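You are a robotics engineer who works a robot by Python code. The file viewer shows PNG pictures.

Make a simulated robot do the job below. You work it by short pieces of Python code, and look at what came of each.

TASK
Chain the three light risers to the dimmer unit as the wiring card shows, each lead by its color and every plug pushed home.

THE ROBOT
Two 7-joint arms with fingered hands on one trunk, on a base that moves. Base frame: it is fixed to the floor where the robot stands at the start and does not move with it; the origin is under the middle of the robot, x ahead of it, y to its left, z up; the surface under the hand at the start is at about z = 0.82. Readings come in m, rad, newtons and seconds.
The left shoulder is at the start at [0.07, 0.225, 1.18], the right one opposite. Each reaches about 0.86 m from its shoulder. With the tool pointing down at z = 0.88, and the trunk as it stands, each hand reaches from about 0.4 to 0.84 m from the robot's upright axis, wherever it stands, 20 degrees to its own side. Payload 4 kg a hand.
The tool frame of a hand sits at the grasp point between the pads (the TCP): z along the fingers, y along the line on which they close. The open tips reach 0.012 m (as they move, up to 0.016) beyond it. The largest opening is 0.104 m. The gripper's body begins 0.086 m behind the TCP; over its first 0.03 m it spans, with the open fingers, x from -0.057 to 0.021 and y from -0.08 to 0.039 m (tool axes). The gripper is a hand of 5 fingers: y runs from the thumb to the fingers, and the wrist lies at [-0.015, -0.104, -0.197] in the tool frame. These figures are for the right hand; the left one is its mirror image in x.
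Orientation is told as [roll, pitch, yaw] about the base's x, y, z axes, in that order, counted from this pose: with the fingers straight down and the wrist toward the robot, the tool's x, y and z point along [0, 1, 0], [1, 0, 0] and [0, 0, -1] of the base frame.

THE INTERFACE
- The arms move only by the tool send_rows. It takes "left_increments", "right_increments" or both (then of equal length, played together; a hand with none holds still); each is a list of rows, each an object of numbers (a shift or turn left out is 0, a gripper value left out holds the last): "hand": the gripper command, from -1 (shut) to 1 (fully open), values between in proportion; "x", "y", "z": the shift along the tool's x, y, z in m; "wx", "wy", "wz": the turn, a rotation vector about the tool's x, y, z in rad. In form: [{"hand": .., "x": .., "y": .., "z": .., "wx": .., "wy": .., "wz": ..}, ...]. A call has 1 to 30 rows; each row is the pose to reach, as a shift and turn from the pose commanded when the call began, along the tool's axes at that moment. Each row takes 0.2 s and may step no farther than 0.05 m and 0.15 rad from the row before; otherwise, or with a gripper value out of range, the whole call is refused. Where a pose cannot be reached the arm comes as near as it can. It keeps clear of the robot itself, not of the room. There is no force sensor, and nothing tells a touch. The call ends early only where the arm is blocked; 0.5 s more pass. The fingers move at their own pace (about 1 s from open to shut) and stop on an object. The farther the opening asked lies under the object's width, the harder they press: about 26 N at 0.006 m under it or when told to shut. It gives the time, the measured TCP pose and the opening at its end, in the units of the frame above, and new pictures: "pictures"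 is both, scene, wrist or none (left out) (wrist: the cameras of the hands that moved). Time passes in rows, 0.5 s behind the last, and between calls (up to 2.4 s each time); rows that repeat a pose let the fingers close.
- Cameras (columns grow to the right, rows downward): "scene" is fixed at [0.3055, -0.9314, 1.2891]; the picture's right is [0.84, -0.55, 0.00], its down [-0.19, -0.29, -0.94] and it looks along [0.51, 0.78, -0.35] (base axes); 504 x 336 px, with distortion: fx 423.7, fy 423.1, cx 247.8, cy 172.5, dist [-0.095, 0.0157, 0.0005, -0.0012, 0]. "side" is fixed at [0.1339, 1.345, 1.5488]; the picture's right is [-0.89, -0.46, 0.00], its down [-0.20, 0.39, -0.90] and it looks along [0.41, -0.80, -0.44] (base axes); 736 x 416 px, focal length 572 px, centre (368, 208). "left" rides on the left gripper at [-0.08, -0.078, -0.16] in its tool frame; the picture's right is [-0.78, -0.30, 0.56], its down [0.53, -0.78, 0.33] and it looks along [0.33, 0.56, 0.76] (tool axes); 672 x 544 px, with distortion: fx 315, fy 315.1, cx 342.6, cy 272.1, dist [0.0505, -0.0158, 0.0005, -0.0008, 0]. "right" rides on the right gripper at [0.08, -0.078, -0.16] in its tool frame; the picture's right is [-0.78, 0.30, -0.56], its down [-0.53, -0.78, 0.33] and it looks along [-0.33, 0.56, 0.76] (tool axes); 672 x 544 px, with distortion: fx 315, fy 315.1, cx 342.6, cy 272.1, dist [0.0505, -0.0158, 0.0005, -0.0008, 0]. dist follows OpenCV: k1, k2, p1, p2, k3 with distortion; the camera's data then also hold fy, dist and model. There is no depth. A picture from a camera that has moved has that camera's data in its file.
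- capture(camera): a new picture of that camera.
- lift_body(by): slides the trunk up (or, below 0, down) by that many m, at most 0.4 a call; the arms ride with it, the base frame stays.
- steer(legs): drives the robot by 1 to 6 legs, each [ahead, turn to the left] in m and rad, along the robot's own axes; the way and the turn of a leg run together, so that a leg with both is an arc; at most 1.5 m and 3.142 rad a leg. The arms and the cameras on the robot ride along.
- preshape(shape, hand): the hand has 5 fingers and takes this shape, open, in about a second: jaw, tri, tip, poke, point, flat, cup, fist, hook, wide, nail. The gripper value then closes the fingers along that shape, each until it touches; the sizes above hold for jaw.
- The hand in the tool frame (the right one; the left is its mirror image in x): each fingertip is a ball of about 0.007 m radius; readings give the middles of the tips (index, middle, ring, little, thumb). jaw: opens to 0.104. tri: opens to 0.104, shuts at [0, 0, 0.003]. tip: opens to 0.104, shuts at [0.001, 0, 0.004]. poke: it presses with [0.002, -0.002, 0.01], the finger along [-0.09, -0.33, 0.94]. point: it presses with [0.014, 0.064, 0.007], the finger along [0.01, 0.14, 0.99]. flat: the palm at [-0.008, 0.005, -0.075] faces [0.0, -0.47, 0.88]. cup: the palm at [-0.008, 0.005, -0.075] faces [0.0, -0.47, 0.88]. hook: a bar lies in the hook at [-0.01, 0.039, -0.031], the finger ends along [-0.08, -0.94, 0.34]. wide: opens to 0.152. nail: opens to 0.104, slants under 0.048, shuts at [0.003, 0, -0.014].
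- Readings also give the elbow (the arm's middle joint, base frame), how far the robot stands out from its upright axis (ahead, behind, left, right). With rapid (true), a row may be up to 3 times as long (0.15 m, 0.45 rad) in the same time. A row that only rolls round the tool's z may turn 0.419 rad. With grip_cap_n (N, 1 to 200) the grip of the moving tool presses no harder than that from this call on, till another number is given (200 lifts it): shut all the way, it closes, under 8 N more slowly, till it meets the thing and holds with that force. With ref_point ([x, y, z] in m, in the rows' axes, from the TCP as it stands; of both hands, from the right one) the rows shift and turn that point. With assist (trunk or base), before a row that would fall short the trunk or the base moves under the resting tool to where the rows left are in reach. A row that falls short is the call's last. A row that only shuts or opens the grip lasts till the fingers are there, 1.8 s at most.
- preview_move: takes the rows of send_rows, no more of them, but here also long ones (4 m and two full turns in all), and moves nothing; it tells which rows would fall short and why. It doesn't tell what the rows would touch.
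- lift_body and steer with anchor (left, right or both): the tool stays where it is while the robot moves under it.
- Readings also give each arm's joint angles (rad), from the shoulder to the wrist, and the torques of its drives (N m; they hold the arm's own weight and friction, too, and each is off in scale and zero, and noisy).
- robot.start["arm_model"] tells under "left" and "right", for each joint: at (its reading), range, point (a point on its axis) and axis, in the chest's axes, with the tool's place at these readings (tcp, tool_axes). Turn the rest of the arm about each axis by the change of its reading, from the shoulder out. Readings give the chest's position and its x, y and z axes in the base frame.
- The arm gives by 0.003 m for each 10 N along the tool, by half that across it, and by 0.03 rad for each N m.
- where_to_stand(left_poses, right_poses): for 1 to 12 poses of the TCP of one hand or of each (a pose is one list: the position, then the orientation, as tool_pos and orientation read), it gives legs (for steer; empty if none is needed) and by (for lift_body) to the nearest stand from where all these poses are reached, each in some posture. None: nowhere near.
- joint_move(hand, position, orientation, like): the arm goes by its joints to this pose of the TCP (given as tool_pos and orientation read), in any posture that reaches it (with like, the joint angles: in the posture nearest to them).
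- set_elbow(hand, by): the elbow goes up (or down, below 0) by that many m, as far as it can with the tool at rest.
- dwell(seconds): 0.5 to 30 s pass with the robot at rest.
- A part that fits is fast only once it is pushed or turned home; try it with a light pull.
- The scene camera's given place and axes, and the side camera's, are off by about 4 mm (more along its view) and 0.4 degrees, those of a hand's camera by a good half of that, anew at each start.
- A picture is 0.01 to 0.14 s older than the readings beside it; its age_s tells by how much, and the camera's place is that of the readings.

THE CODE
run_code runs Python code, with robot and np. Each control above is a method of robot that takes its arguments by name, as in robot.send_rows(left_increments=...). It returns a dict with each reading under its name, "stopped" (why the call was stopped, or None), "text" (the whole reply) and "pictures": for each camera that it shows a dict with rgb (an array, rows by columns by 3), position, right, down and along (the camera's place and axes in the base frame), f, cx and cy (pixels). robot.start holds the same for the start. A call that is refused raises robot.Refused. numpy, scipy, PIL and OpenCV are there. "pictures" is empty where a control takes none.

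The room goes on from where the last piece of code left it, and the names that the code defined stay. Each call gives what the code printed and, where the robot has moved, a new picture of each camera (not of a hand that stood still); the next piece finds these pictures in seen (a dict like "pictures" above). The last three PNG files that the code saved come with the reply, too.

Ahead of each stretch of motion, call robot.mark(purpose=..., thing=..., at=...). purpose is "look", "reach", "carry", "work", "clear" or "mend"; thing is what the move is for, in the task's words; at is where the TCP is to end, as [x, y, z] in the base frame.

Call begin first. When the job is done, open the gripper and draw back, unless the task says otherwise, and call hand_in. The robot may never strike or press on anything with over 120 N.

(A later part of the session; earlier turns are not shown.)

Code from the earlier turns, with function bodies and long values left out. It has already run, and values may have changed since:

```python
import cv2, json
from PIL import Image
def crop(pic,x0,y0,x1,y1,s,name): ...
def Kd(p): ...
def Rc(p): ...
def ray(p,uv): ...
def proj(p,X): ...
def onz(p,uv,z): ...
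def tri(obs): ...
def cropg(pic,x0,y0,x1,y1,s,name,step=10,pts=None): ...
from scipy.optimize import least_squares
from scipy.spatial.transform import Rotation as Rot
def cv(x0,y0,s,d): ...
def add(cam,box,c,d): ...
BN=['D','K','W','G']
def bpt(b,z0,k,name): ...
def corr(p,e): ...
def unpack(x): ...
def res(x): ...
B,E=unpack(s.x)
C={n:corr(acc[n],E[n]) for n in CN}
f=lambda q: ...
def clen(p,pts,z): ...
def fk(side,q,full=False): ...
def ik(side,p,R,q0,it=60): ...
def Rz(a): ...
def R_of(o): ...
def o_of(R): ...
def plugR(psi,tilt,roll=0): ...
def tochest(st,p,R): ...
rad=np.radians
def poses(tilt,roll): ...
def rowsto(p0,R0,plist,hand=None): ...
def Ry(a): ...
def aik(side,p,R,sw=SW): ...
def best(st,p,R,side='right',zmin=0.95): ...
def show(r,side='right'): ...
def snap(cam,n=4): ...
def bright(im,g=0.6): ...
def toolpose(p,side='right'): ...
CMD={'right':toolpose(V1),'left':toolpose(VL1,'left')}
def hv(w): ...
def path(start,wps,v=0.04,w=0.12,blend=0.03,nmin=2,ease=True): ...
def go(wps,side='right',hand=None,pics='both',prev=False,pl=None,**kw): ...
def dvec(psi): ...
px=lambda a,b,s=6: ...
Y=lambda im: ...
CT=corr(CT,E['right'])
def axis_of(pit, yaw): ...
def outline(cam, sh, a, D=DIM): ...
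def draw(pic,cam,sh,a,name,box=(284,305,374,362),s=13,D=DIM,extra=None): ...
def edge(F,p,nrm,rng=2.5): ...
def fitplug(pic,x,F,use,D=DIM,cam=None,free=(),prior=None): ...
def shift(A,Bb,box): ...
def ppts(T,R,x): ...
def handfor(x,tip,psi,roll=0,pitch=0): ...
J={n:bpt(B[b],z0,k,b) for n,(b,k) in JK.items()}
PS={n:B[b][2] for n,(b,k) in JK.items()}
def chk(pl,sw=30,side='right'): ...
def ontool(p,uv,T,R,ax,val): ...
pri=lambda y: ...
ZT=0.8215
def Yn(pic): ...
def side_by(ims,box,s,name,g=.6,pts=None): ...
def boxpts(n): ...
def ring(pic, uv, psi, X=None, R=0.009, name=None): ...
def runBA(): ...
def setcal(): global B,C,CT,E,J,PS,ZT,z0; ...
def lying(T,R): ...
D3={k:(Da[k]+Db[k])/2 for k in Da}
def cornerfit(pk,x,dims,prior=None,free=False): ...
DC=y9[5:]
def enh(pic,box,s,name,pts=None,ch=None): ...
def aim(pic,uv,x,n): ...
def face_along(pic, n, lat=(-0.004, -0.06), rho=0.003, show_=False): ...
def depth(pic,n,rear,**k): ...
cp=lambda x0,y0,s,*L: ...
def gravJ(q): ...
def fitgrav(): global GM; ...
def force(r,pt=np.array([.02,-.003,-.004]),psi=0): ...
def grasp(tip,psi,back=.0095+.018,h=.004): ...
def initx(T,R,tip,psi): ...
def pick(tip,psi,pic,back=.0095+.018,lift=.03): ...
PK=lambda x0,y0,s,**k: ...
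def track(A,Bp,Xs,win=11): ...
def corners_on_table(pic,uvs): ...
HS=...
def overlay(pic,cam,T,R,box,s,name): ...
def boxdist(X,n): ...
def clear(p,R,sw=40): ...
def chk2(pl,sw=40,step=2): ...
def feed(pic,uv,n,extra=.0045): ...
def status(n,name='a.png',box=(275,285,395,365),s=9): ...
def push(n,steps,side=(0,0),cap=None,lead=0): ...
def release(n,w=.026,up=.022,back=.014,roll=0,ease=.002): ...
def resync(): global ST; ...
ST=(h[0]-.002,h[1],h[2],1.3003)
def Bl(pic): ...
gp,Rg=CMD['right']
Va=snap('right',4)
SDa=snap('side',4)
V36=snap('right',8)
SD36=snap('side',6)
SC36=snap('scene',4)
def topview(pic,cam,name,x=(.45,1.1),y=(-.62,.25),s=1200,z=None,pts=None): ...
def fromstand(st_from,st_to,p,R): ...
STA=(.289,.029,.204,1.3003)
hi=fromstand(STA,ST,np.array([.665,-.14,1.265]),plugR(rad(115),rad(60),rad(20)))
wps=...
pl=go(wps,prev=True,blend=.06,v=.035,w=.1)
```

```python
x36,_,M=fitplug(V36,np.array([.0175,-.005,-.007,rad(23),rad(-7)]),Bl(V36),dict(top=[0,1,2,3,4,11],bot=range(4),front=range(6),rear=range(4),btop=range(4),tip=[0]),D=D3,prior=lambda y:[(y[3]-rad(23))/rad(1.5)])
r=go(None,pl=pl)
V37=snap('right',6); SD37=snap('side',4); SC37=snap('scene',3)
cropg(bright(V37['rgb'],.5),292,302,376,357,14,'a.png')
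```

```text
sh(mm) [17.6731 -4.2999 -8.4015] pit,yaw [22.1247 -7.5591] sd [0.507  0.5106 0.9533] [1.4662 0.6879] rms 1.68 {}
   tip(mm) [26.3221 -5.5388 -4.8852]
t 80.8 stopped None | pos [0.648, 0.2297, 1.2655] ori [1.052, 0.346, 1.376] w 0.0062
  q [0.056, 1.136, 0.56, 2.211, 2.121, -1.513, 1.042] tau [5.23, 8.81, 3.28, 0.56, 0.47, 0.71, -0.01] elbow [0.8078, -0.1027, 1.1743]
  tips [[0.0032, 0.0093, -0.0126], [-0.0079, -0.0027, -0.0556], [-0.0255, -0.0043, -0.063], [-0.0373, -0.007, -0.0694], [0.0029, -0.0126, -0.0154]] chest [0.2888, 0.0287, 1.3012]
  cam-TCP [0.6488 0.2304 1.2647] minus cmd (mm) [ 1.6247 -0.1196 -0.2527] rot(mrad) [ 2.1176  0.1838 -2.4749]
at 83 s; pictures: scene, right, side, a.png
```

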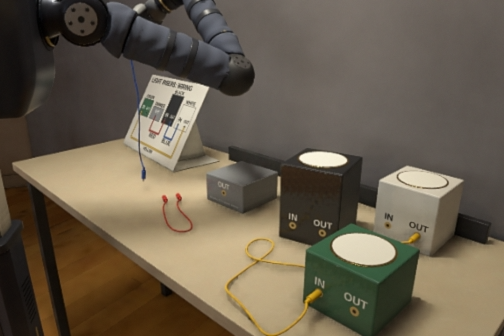

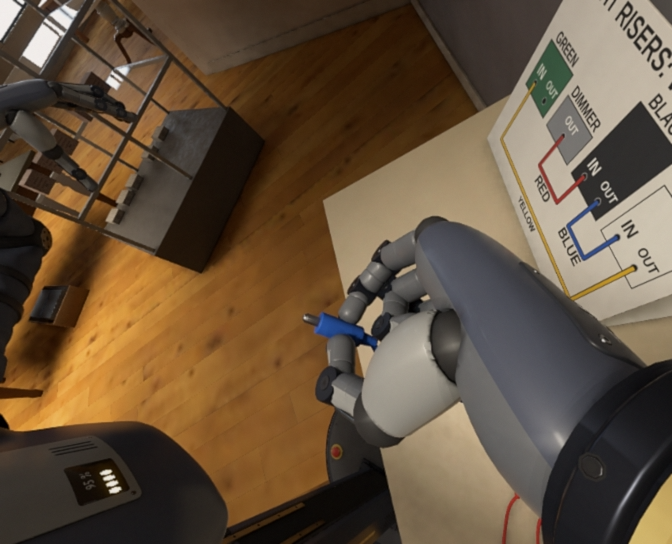

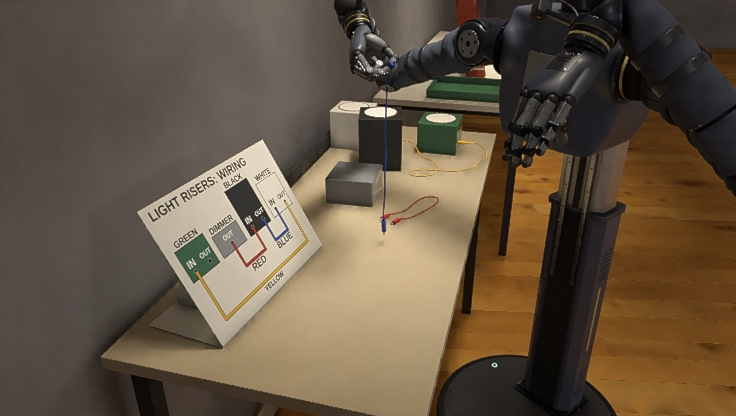

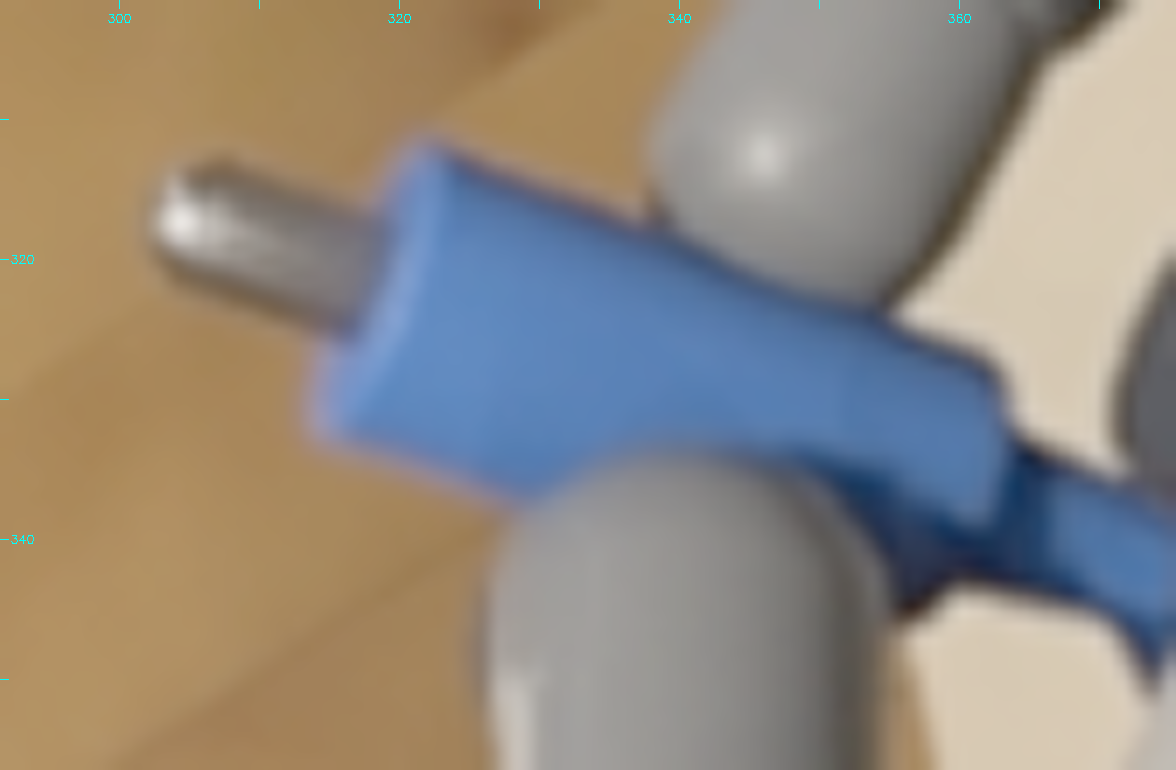

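```python
cropg(SD37['rgb'],365,200,405,250,16,'a.png'); cropg(SC37['rgb'],125,150,165,200,16,'b.png')
a=np.hstack([np.array(Image.open('a.png')),np.array(Image.open('b.png'))]); Image.fromarray(a).save('a.png')
print(tri([(C['side'],np.array([384.,234.5])),(C['scene'],np.array([143.5,181.]))]))
x37=cornerfit(PK(292,302,14,FT=(425,138),FB=(308,432),RT=(1000,355),RB=(905,630),tip=(150,205)),x36,DC,prior=lambda y:[(y[3]-rad(11))/rad(3)])
draw(V37,CT,x37[:3],axis_of(*x37[3:]),'b.png',box=(288,300,378,357),D=D3)
cropg(bright(SD37['rgb'],.7),350,30,420,100,14,'c.png',pts=proj(C['side'],ppts(*toolpose(V37),x37)))
```

```text
(array([0.6804, 0.2001, 0.8443]), [array([-0.2, -0.2]), array([-0.2,  0.2])])
sh [18.0056 -3.3151 -7.7307] pit,yaw [15.033  -4.8859] dims [] tip [27.0685 -4.1173 -5.2967] rms 1.12 sd [0.7534 0.8796 1.831 ]
at 83 s; pictures: a.png, b.png, c.png
```

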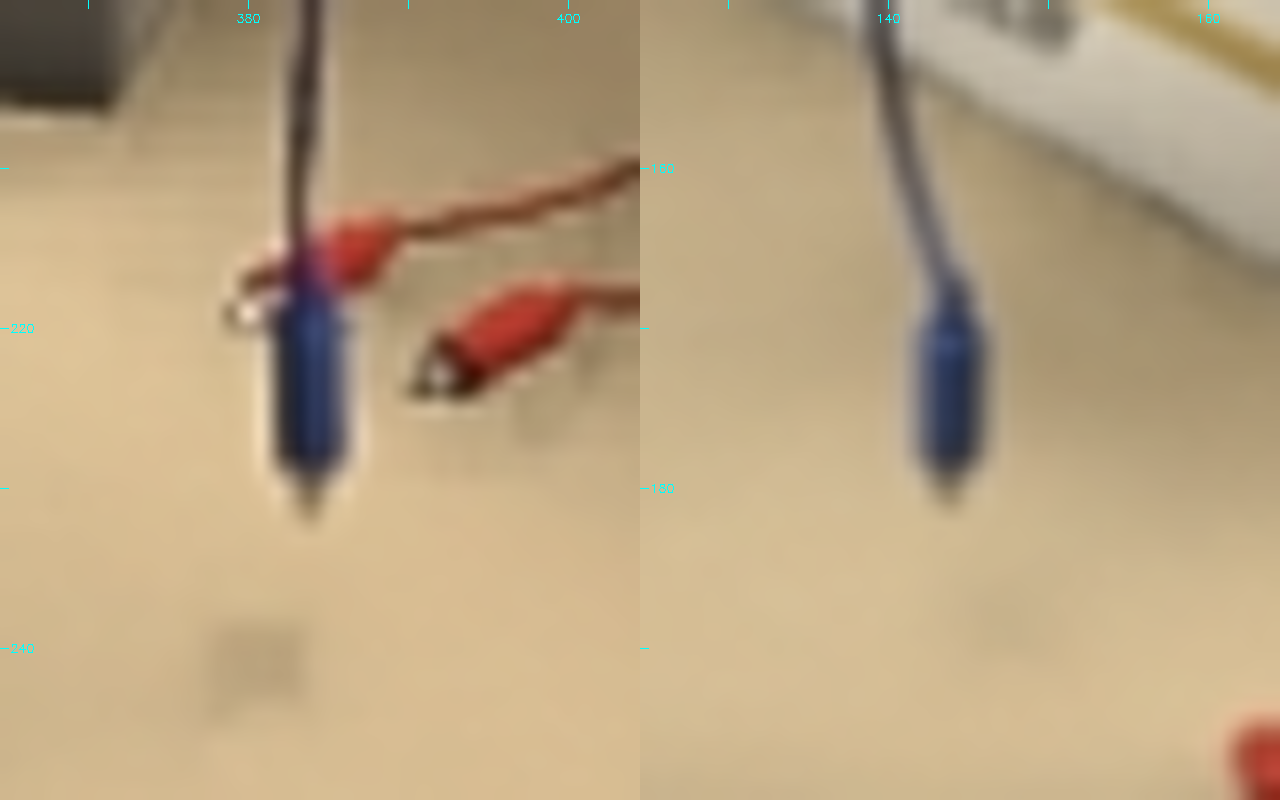

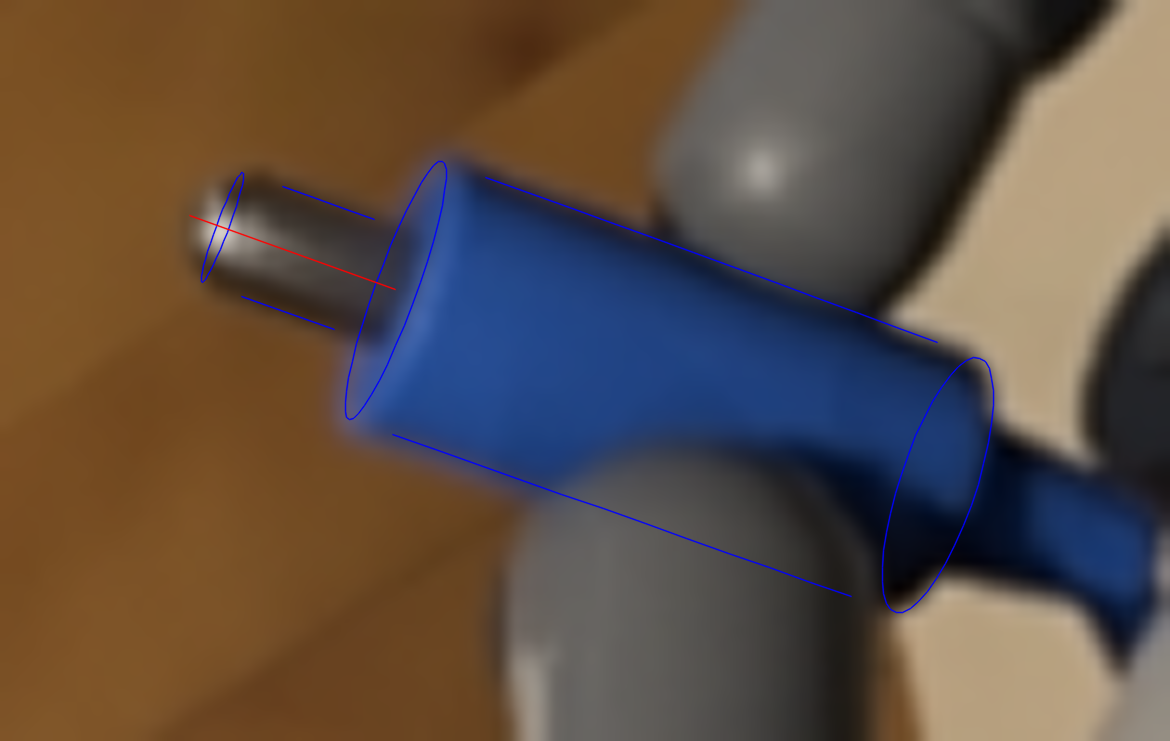

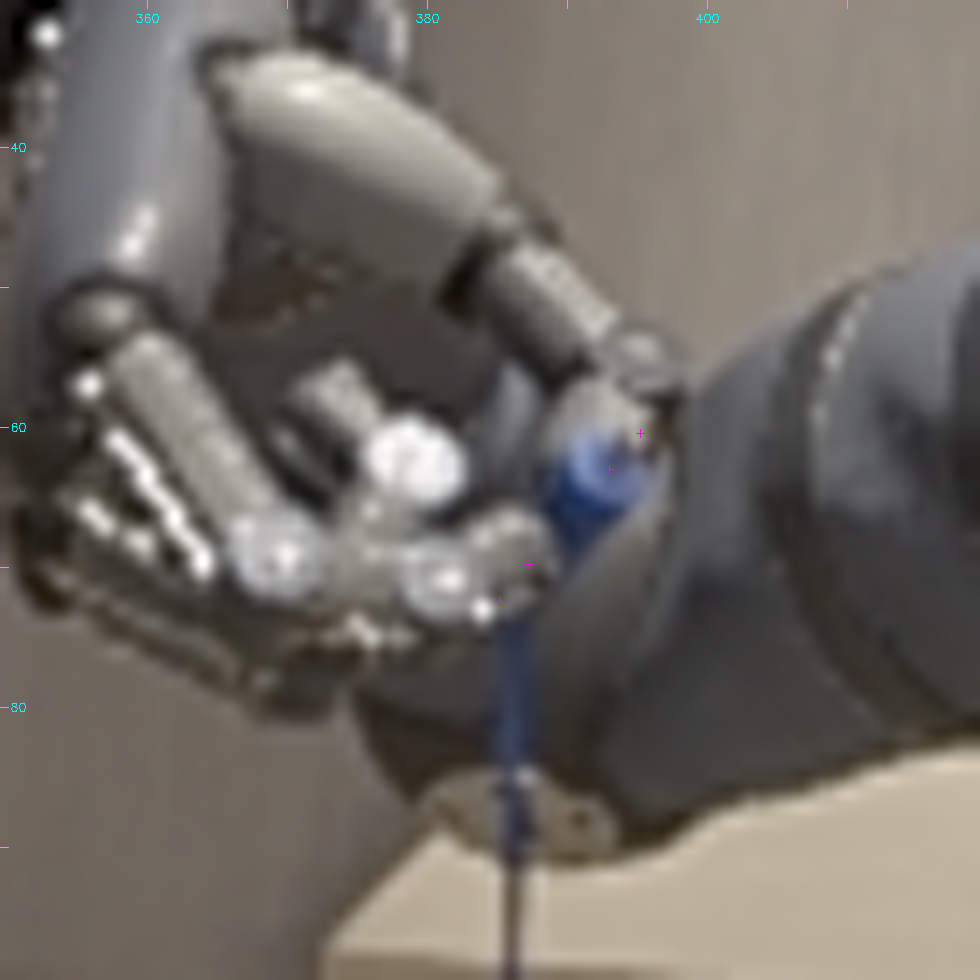

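```python
xh=x37.copy(); xh[3]=rad(13)
STB=ST
def plugclear(p,R,n):
    X=p+HS[:,:3]@R.T; t=np.linspace(0,.035,8)[:,None]; Q=J[n]-t*dvec(PS[n]); dd=np.linalg.norm(X[:,None]-Q[None],axis=2).min(1)-HS[:,3]-.006
    return int(dd.min()*1000),int(dd.argmin())
for roll in (20,25,30):
  for zc in (1.2,1.17):
    for pitch in (0,4):
        ST=(.289,.029,.204,zc); dd=dvec(PS['WI'])
        a=handfor(xh,J['WI']-0.016*dd,PS['WI'],rad(roll),rad(pitch)); o,m,q=clear(*a); o2,m2,q2=clear(a[0]+.028*dd,a[1]); o3,m3,q3=clear(a[0]+.036*dd,a[1])
        print(roll,zc,pitch,{k:v for k,v in o.items() if k!='D'},o2['K'],o2['W'],'yellow',plugclear(a[0]+.028*dd,a[1],'WO'),None if q3 is None else q3.round(2))
ST=STB
```

```text
20 1.2 0 {'K': (9, 21), 'W': (29, 15), 'G': (51, 18), 'T': (27, 1)} (16, 21) (1, 15) yellow (7, 2) [ 0.92  0.68 -0.34  0.74  0.41 -1.43  1.48]
20 1.2 4 {'K': (5, 21), 'W': (30, 15), 'G': (45, 18), 'T': (25, 1)} (12, 21) (2, 15) yellow (7, 2) [ 0.84  0.7  -0.29  0.84  0.41 -1.4   1.53]
20 1.17 0 {'K': (9, 21), 'W': (29, 15), 'G': (51, 18), 'T': (27, 1)} (16, 21) (1, 15) yellow (7, 2) [ 0.94  0.7  -0.34  0.8   0.42 -1.5   1.48]
20 1.17 4 {'K': (5, 21), 'W': (30, 15), 'G': (45, 18), 'T': (25, 1)} (12, 21) (2, 15) yellow (7, 2) [ 0.87  0.72 -0.3   0.89  0.43 -1.47  1.54]
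25 1.2 0 {'K': (20, 21), 'W': (29, 15), 'G': (51, 18), 'T': (24, 1)} (27, 21) (1, 15) yellow (6, 2) [ 0.97  0.69 -0.36  0.65  0.5  -1.41  1.43]
25 1.2 4 {'K': (16, 21), 'W': (30, 15), 'G': (45, 18), 'T': (22, 1)} (23, 25) (2, 15) yellow (6, 2) [ 0.88  0.71 -0.31  0.76  0.51 -1.39  1.49]
25 1.17 0 {'K': (20, 21), 'W': (29, 15), 'G': (51, 18), 'T': (24, 1)} (23, 26) (1, 15) yellow (6, 2) [ 0.99  0.71 -0.36  0.71  0.51 -1.49  1.44]
25 1.17 4 {'K': (16, 21), 'W': (30, 15), 'G': (45, 18), 'T': (22, 1)} (20, 25) (2, 15) yellow (6, 2) [ 0.91  0.73 -0.31  0.82  0.52 -1.47  1.5 ]
30 1.2 0 {'K': (31, 15), 'W': (29, 15), 'G': (51, 18), 'T': (22, 1)} (33, 26) (1, 15) yellow (5, 2) [ 1.04  0.69 -0.39  0.52  0.6  -1.39  1.36]
30 1.2 4 {'K': (28, 21), 'W': (30, 15), 'G': (45, 18), 'T': (20, 1)} (30, 25) (2, 15) yellow (7, 2) [ 0.94  0.71 -0.33  0.66  0.6  -1.38  1.44]
30 1.17 0 {'K': (31, 15), 'W': (29, 15), 'G': (51, 18), 'T': (22, 1)} (27, 26) (1, 15) yellow (5, 2) [ 1.05  0.72 -0.39  0.6   0.6  -1.47  1.38]
30 1.17 4 {'K': (28, 21), 'W': (30, 15), 'G': (45, 18), 'T': (20, 1)} (26, 26) (2, 15) yellow (7, 2) [ 0.96  0.74 -0.33  0.73  0.61 -1.46  1.46]
at 83 s; pictures: none, as the robot has not moved
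```

```python
r=robot.steer(legs=[[0,-0.91]]); show(r); print(r['robot x, y, heading'])
V38=resync(); h=r['robot x, y, heading']; ST=(h[0]-.002,h[1]+.002,h[2],1.3003); print(CMD['right'][0],o_of(CMD['right'][1]))
SC38=snap('scene',1); SD38=snap('side',1)
cropg(bright(V38['rgb'],.5),292,302,376,357,14,'a.png')
```

```text
t 87.5 stopped None | pos [0.6657, -0.1335, 1.2658] ori [1.051, 0.347, 0.457] w 0.006
  q [0.058, 1.136, 0.557, 2.211, 2.119, -1.513, 1.042] tau [5.2, 9.11, 3.4, 0.28, 0.41, 0.77, -0.08] elbow [0.4988, -0.4634, 1.1733]
  tips [[0.0029, 0.0093, -0.0129], [-0.0079, -0.0032, -0.0542], [-0.0248, -0.0061, -0.0611], [-0.0362, -0.0076, -0.0665], [0.0029, -0.0126, -0.0154]] chest [0.289, 0.0283, 1.3012]
[0.2897, 0.0305, 0.227]
[ 0.6656 -0.1321  1.2648] [1.0498 0.3484 0.4565]
at 89 s; pictures: scene, right, left, side, a.png
```

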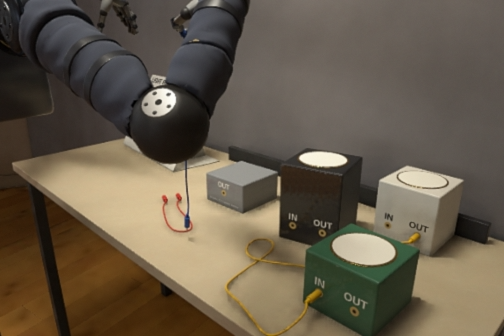

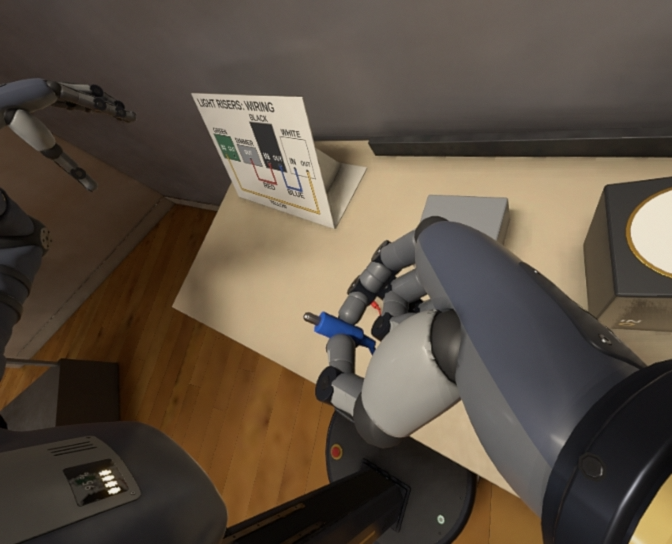

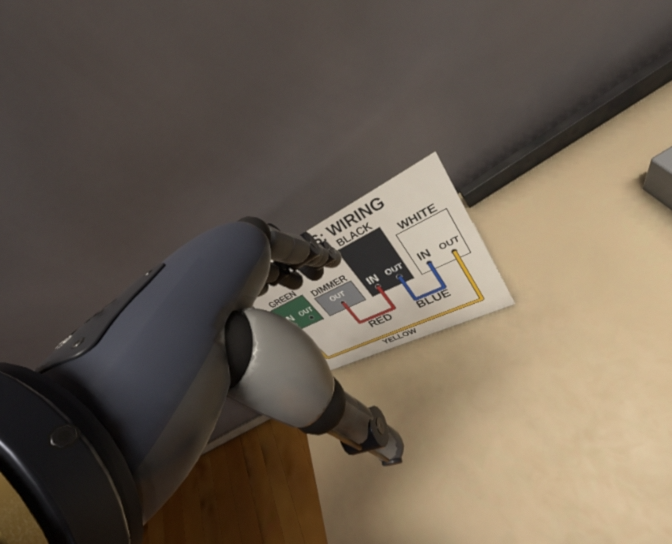

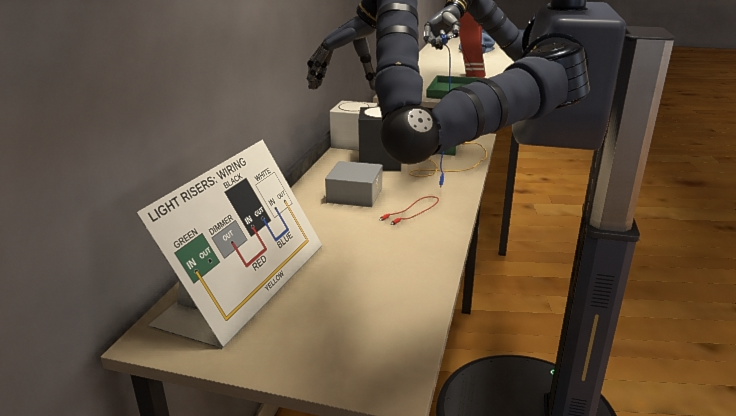

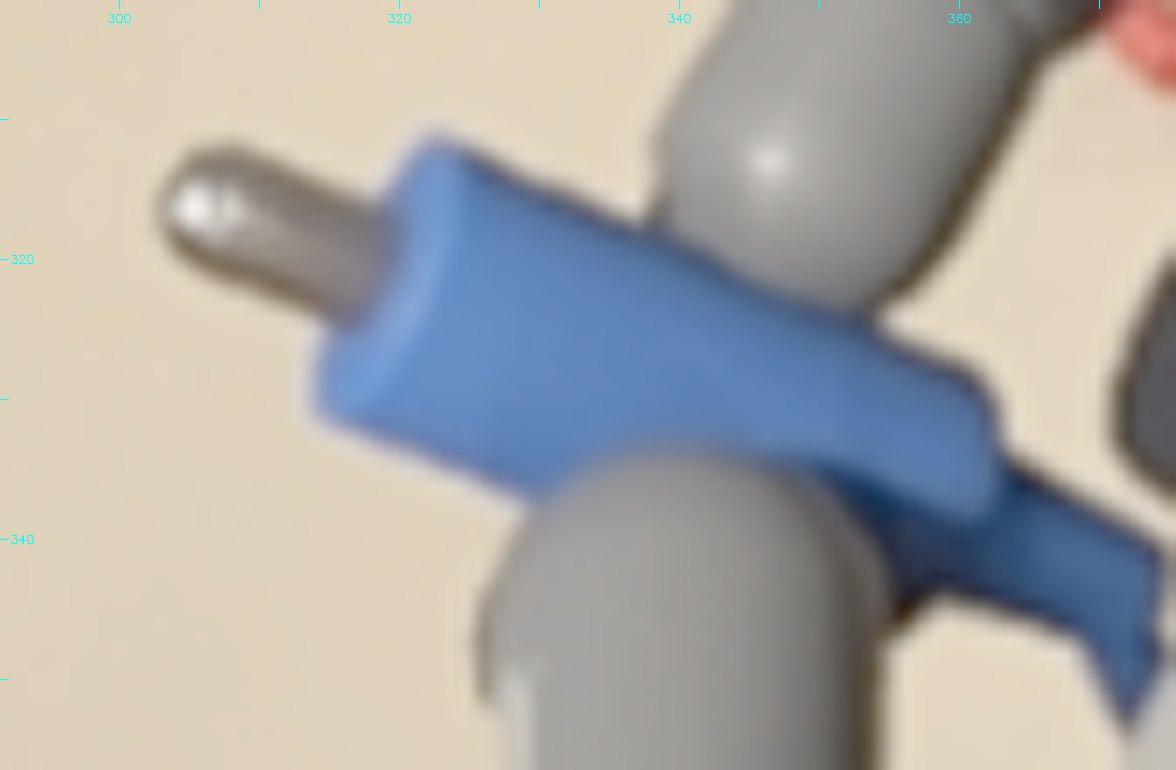

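```python
print(tri([(C['side'],np.array([441.5,187.5])),(C['scene'],np.array([187.5,231.]))]))
def ellfit(pic,x,pk,rim=(),prior=None):
    # corner picks plus points on the visible rims: ('f',u,v) front rim, ('r',u,v) rear rim
    t=np.linspace(0,2*np.pi,120)[:,None]
    def rs(y):
        sh=y[:3];a=axis_of(*y[3:5]); n=np.cross(a,sh-CT['position']); n/=np.linalg.norm(n)
        if (proj(CT,sh+n*.001)-proj(CT,sh))[1]>0: n=-n
        m=np.cross(a,n); rb,Lb,Lt=DC; M=dict(FT=sh+n*rb,FB=sh-n*rb,RT=sh-a*Lb+n*rb,RB=sh-a*Lb-n*rb,tip=sh+a*(Lt-.0027))
        r=[]
        for k in pk:
            u=proj(CT,M[k])
            if k=='tip':
                e=u-proj(CT,sh); u=u+e/np.linalg.norm(e)*.0027*315/((M[k]-CT['position'])@CT['along'])
            r+=list((u-pk[k])/.35)
        for k,q in rim:
            U=proj(CT,sh-(a*Lb if k=='r' else 0)+.006*(np.cos(t)*n+np.sin(t)*m)); i=np.linalg.norm(U-q,axis=1).argmin(); tg=U[(i+1)%120]-U[i-1]; tg/=np.linalg.norm(tg); r.append(np.cross(tg,q-U[i])/.25)
        return np.r_[r,prior(y) if prior else []]
    s=least_squares(rs,x,x_scale=.001); y=s.x; sd=np.sqrt(np.diag(np.linalg.pinv(s.jac.T@s.jac)))
    print('sh',y[:3]*1000,'pit,yaw',np.degrees(y[3:5]),'tip',(y[:3]+axis_of(*y[3:5])*D3['Lt'])*1000,'pinch',(y[:3]-axis_of(*y[3:5])*.016)*1000,'rms',np.sqrt(np.mean(s.fun**2)).round(2),'sd',(sd[:3]*1000).round(1),np.degrees(sd[3]).round(1)); return y
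rp=lambda k,*L:[(k,np.array(q)) for q in cp(292,302,14,*L)]
x=x37.copy(); x[3]=rad(6)
x38=ellfit(V38,x,PK(292,302,14,FT=(445,130),FB=(320,415),RT=(975,368),tip=(157,190)),rp('f',(462,215),(440,295),(400,365),(385,190),(325,335))+rp('r',(1002,425),(997,490),(935,600)))
draw(V38,CT,x38[:3],axis_of(*x38[3:]),'a.png',box=(288,300,378,357),D=D3)
xh=x38.copy(); n='WI'; d=dvec(PS[n]); ROLL=rad(25)
pre=handfor(xh,J[n]-0.022*d,PS[n],ROLL,rad(6)); print(pre[0])
p,R=CMD['right']
wps=[(np.array([.66,-.135,1.23]),plugR(rad(112),rad(56),rad(20))),(np.array([.73,-.26,1.185]),plugR(rad(85),rad(45),rad(20))),(np.array([.805,-.375,1.075]),plugR(rad(42),rad(28),rad(24))),
     (np.array([.865,-.437,.978]),plugR(rad(17),rad(17),rad(27))),(np.array([.935,-.437,.96]),plugR(rad(9),rad(13),rad(27))),(pre[0]+[0,0,.11],pre[1])]
pl=go(wps,prev=True,blend=.03,v=.03,w=.1); chk2(pl,50)
```

```text
(array([ 0.6562, -0.1465,  0.8404]), [array([-0.3, -0.3]), array([-0.4,  0.4])])
sh [17.7299 -3.1097 -8.5517] pit,yaw [ 4.7186 -6.081 ] tip [27.0635 -4.1074 -7.7813] pinch [ 1.8739 -1.4147 -9.8605] rms 1.47 sd [0.3 0.4 0.7] 0.6
[ 0.9807 -0.4049  0.8472]
24 rows
every row is in reach
right fingertips at the last pose, as now bent (base frame): [[0.984, -0.419, 0.966], [0.967, -0.426, 1.007], [0.95, -0.427, 1.012], [0.938, -0.429, 1.016], [0.981, -0.4, 0.976]]
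[ 0.664 -0.133  1.255] {} (np.float64(0.29), array([ 0.01,  1.13,  0.59,  2.23,  2.09, -1.51,  1.03]))
[ 0.672 -0.156  1.223] {} (np.float64(0.25), array([-0.17,  1.07,  0.74,  2.26,  1.97, -1.54,  1.01]))
[ 0.699 -0.205  1.205] {} (np.float64(0.32), array([-0.31,  1.05,  0.88,  2.19,  1.86, -1.58,  0.98]))
[ 0.726 -0.253  1.186] {} (np.float64(0.39), array([-0.38,  1.03,  0.96,  2.13,  1.73, -1.58,  0.95]))
[ 0.749 -0.289  1.158] {} (np.float64(0.41), array([-0.39,  1.  ,  0.94,  2.09,  1.56, -1.6 ,  1.01]))
[ 0.77  -0.321  1.126] {} (np.float64(0.4), array([-0.36,  0.98,  0.88,  2.04,  1.38, -1.61,  1.09]))
[ 0.791 -0.354  1.095] {} (np.float64(0.39), array([-0.31,  0.96,  0.8 ,  1.99,  1.19, -1.62,  1.17]))
[ 0.815 -0.385  1.06 ] {} (np.float64(0.39), array([-0.23,  0.95,  0.67,  1.89,  1.02, -1.62,  1.26]))
[ 0.842 -0.413  1.015] {} (np.float64(0.41), array([-0.1 ,  0.94,  0.5 ,  1.71,  0.88, -1.6 ,  1.34]))
[ 0.876 -0.435  0.978] {'K': (40, 15)} (np.float64(0.43), array([ 0.1 ,  0.95,  0.29,  1.49,  0.78, -1.58,  1.42]))
[ 0.93  -0.434  0.962] {'K': (31, 15)} (np.float64(0.47), array([ 0.44,  0.94, -0.03,  1.22,  0.72, -1.54,  1.48]))
[ 0.973 -0.41   0.958] {'K': (29, 15)} (np.float64(0.47), array([ 0.74,  0.87, -0.32,  0.98,  0.67, -1.54,  1.51]))
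[ 0.981 -0.405  0.957] {'K': (27, 15), 'W': (40, 14)} (np.float64(0.47), array([ 0.8 ,  0.85, -0.37,  0.92,  0.66, -1.54,  1.51]))
at 91 s; pictures: scene, side, a.png
```

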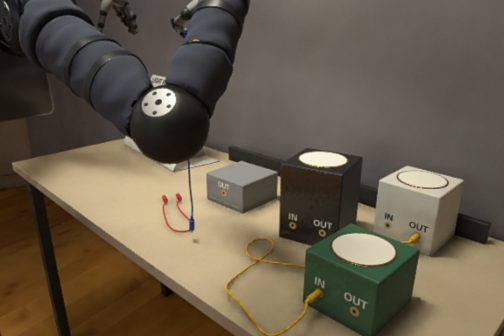

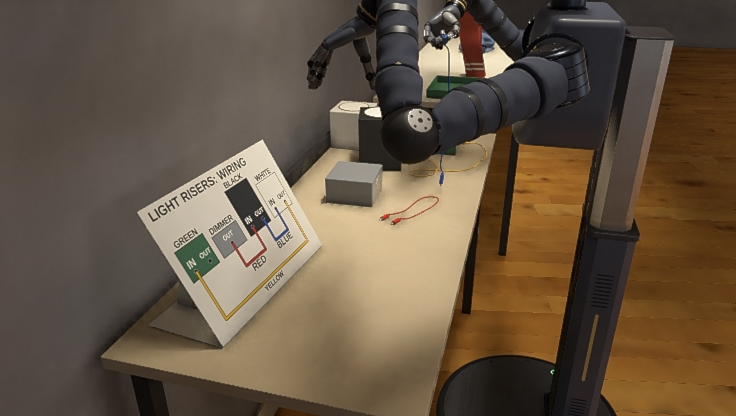

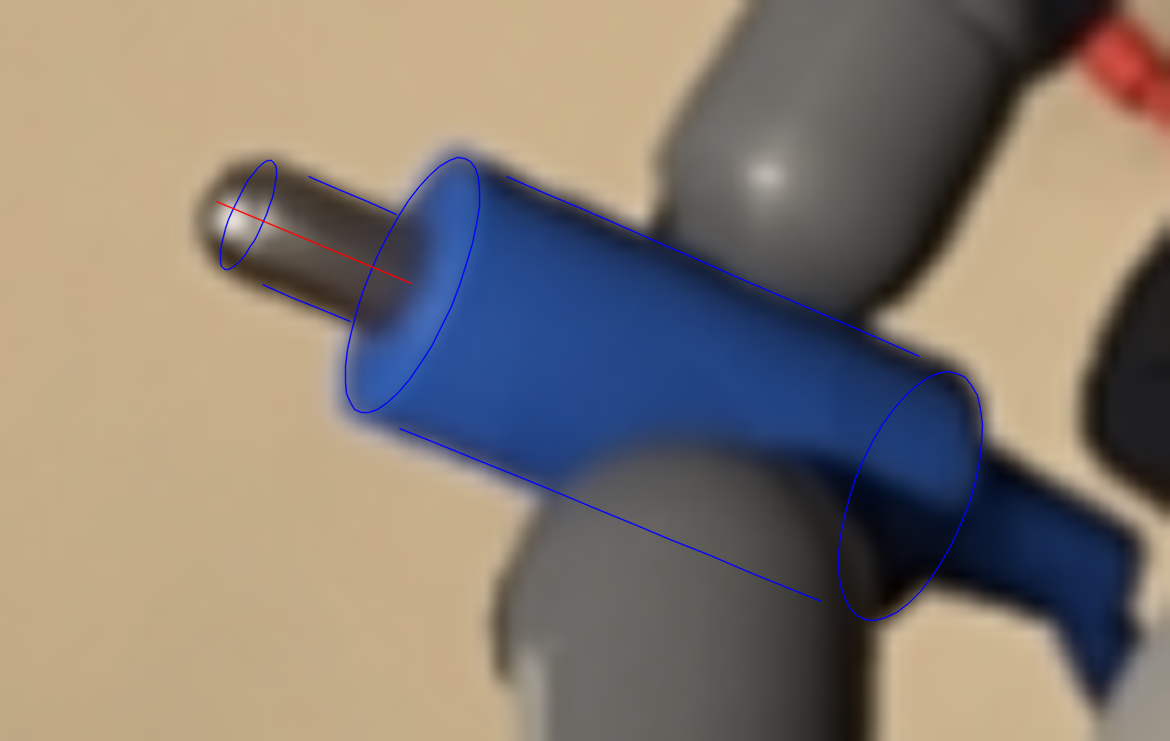

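```python
for p,R in pl: print(p.round(3), Rot.from_matrix(R).as_rotvec().round(2) if 'Rot' in globals() else '')
print(pre, n, d)
V=snap('right',6)
cropg(bright(V['rgb'],.5),292,302,376,357,14,'a.png')
from PIL import Image
Image.fromarray(V['rgb']).save('b.png')
S=snap('scene',6); Image.fromarray(S['rgb']).resize((1512,1008),Image.BICUBIC).save('c.png')
```

```text
[ 0.664 -0.133  1.255] [-1.29 -1.64 -0.32]
[ 0.664 -0.139  1.238] [-1.35 -1.65 -0.32]
[ 0.672 -0.156  1.223] [-1.44 -1.63 -0.34]
[ 0.685 -0.18   1.214] [-1.53 -1.59 -0.36]
[ 0.699 -0.205  1.205] [-1.63 -1.55 -0.39]
[ 0.713 -0.229  1.196] [-1.72 -1.51 -0.41]
[ 0.726 -0.253  1.186] [-1.81 -1.46 -0.43]
[ 0.738 -0.272  1.173] [-1.91 -1.39 -0.43]
[ 0.749 -0.289  1.158] [-2.   -1.3  -0.43]
[ 0.759 -0.305  1.142] [-2.09 -1.21 -0.43]
[ 0.77  -0.321  1.126] [-2.17 -1.12 -0.42]
[ 0.781 -0.337  1.111] [-2.25 -1.02 -0.42]
[ 0.791 -0.354  1.095] [-2.33 -0.92 -0.41]
[ 0.802 -0.37   1.079] [-2.41 -0.82 -0.4 ]
[ 0.815 -0.385  1.06 ] [-2.47 -0.71 -0.38]
[ 0.828 -0.399  1.038] [-2.51 -0.6  -0.36]
[ 0.842 -0.413  1.015] [-2.55 -0.49 -0.34]
[ 0.856 -0.427  0.994] [-2.58 -0.37 -0.31]
[ 0.876 -0.435  0.978] [-2.61 -0.27 -0.29]
[ 0.902 -0.437  0.968] [-2.63 -0.21 -0.27]
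[ 0.93  -0.434  0.962] [-2.64 -0.14 -0.25]
[ 0.956 -0.422  0.959] [-2.66 -0.11 -0.21]
[ 0.973 -0.41   0.958] [-2.68 -0.08 -0.18]
[ 0.981 -0.405  0.957] [-2.69 -0.07 -0.16]
(array([ 0.9807, -0.4049,  0.8472]), array([[ 0.9921,  0.0746,  0.101 ],
       [ 0.0232, -0.8996,  0.4361],
       [ 0.1234, -0.4303, -0.8942]])) WI [0.9801 0.1984 0.    ]
at 91 s; pictures: a.png, b.png, c.png
```

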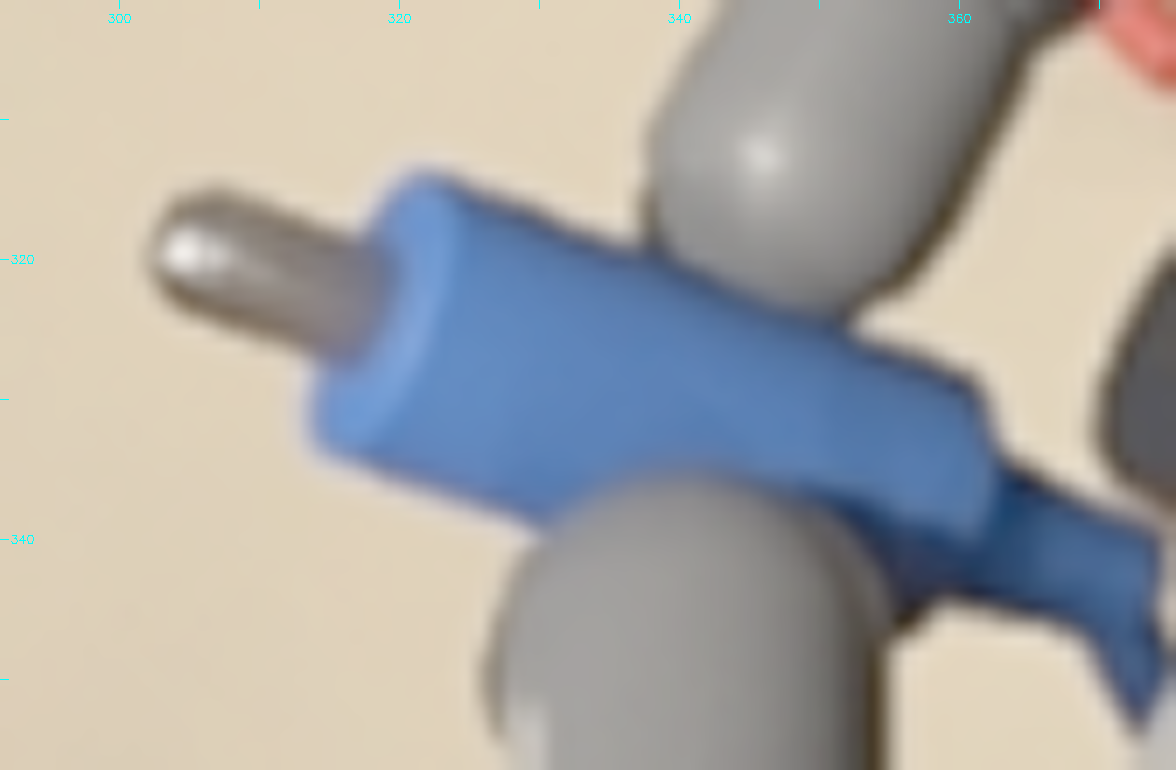

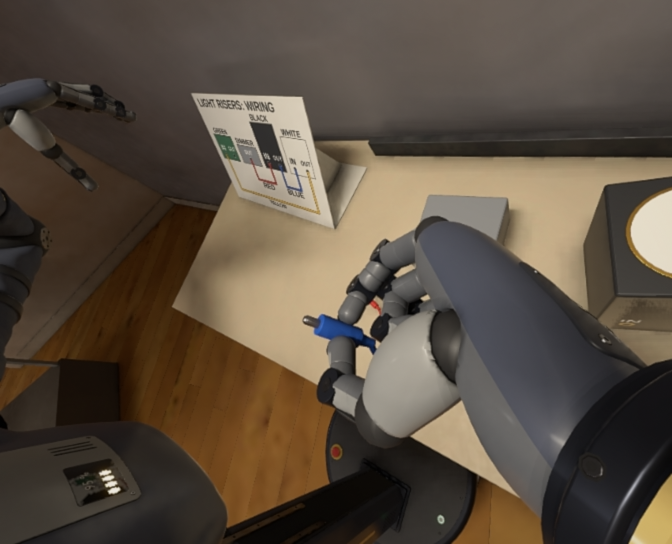

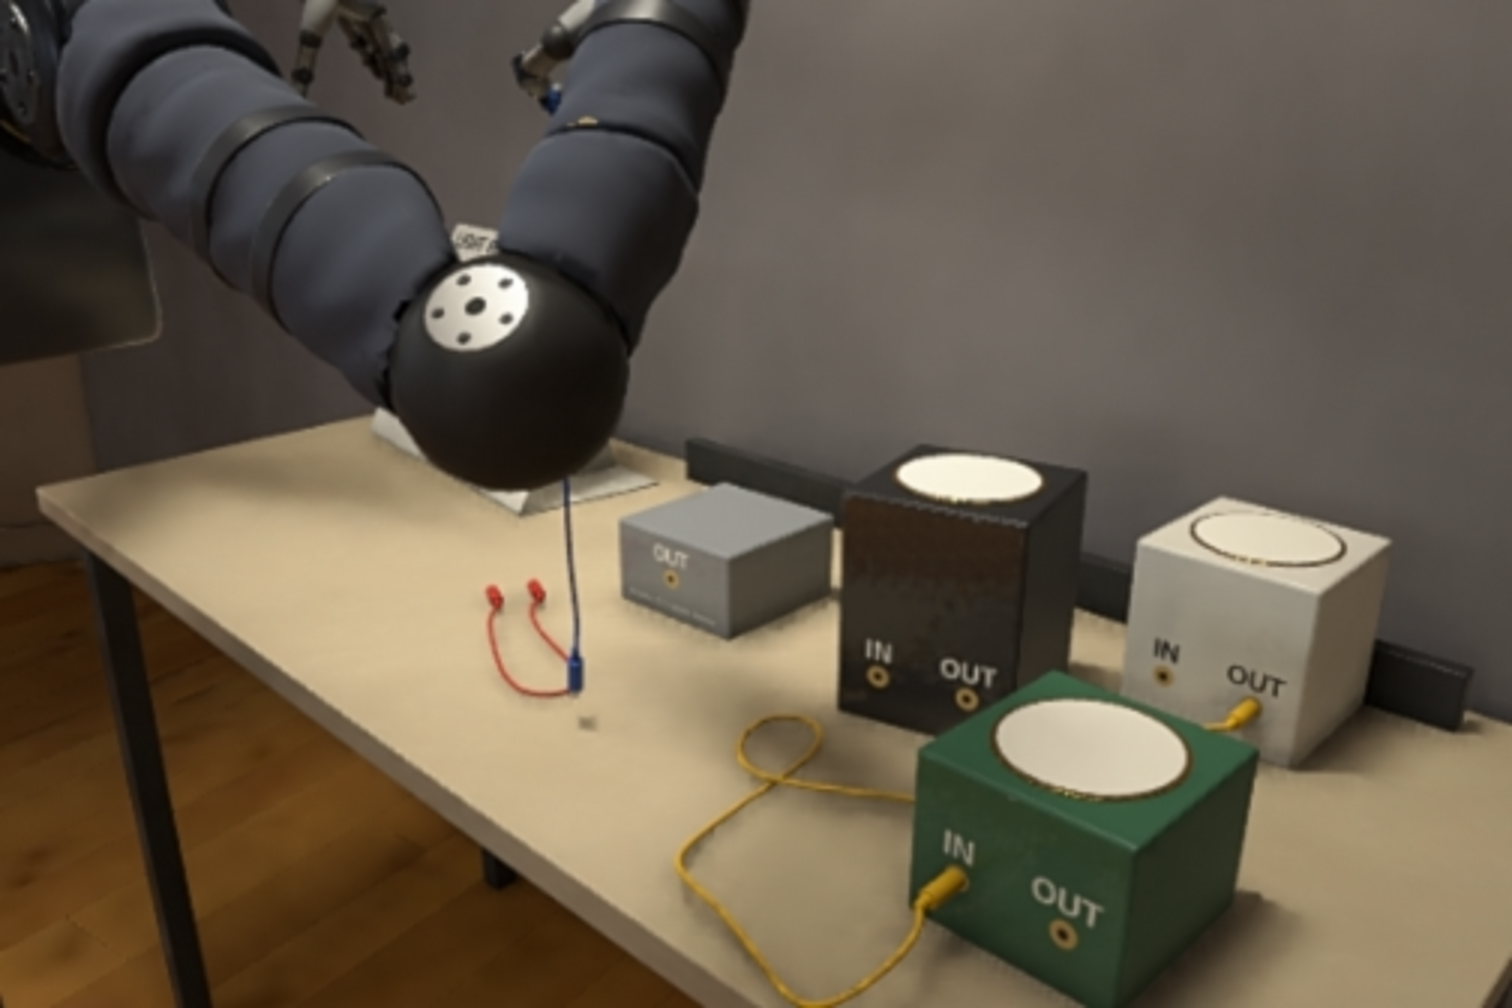

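```python
robot.mark(purpose='carry',thing='blue lead plug to white IN',at=[float(v) for v in pre[0]])
r=go(None,pl=pl)
V=snap('right',6)
cropg(bright(V['rgb'],.5),292,302,376,357,14,'a.png')
Image.fromarray(V['rgb']).save('b.png')
S=snap('scene',6); Image.fromarray(S['rgb']).resize((1512,1008),Image.BICUBIC).save('c.png')
```

```text
t 96.4 stopped None | pos [0.9825, -0.4062, 0.9578] ori [0.139, 0.445, -1.486] w 0.0064
  q [0.785, 0.827, -0.311, 0.929, 0.613, -1.557, 1.492] tau [11.67, 7.59, 2.87, 4.02, -0.1, 0.27, 0.06] elbow [0.6329, -0.3678, 1.1533]
  tips [[0.003, 0.0084, -0.0141], [-0.0079, -0.0032, -0.0542], [-0.0246, -0.0057, -0.061], [-0.0362, -0.0076, -0.0665], [0.0029, -0.0126, -0.0154]] chest [0.2888, 0.0283, 1.3007]
  cam-TCP [ 0.9833 -0.4044  0.9557] minus cmd (mm) [ 2.5304  0.486  -1.571 ] rot(mrad) [0.3976 1.3381 3.1945]
at 96 s; pictures: scene, right, side, a.png, b.png, c.png
```

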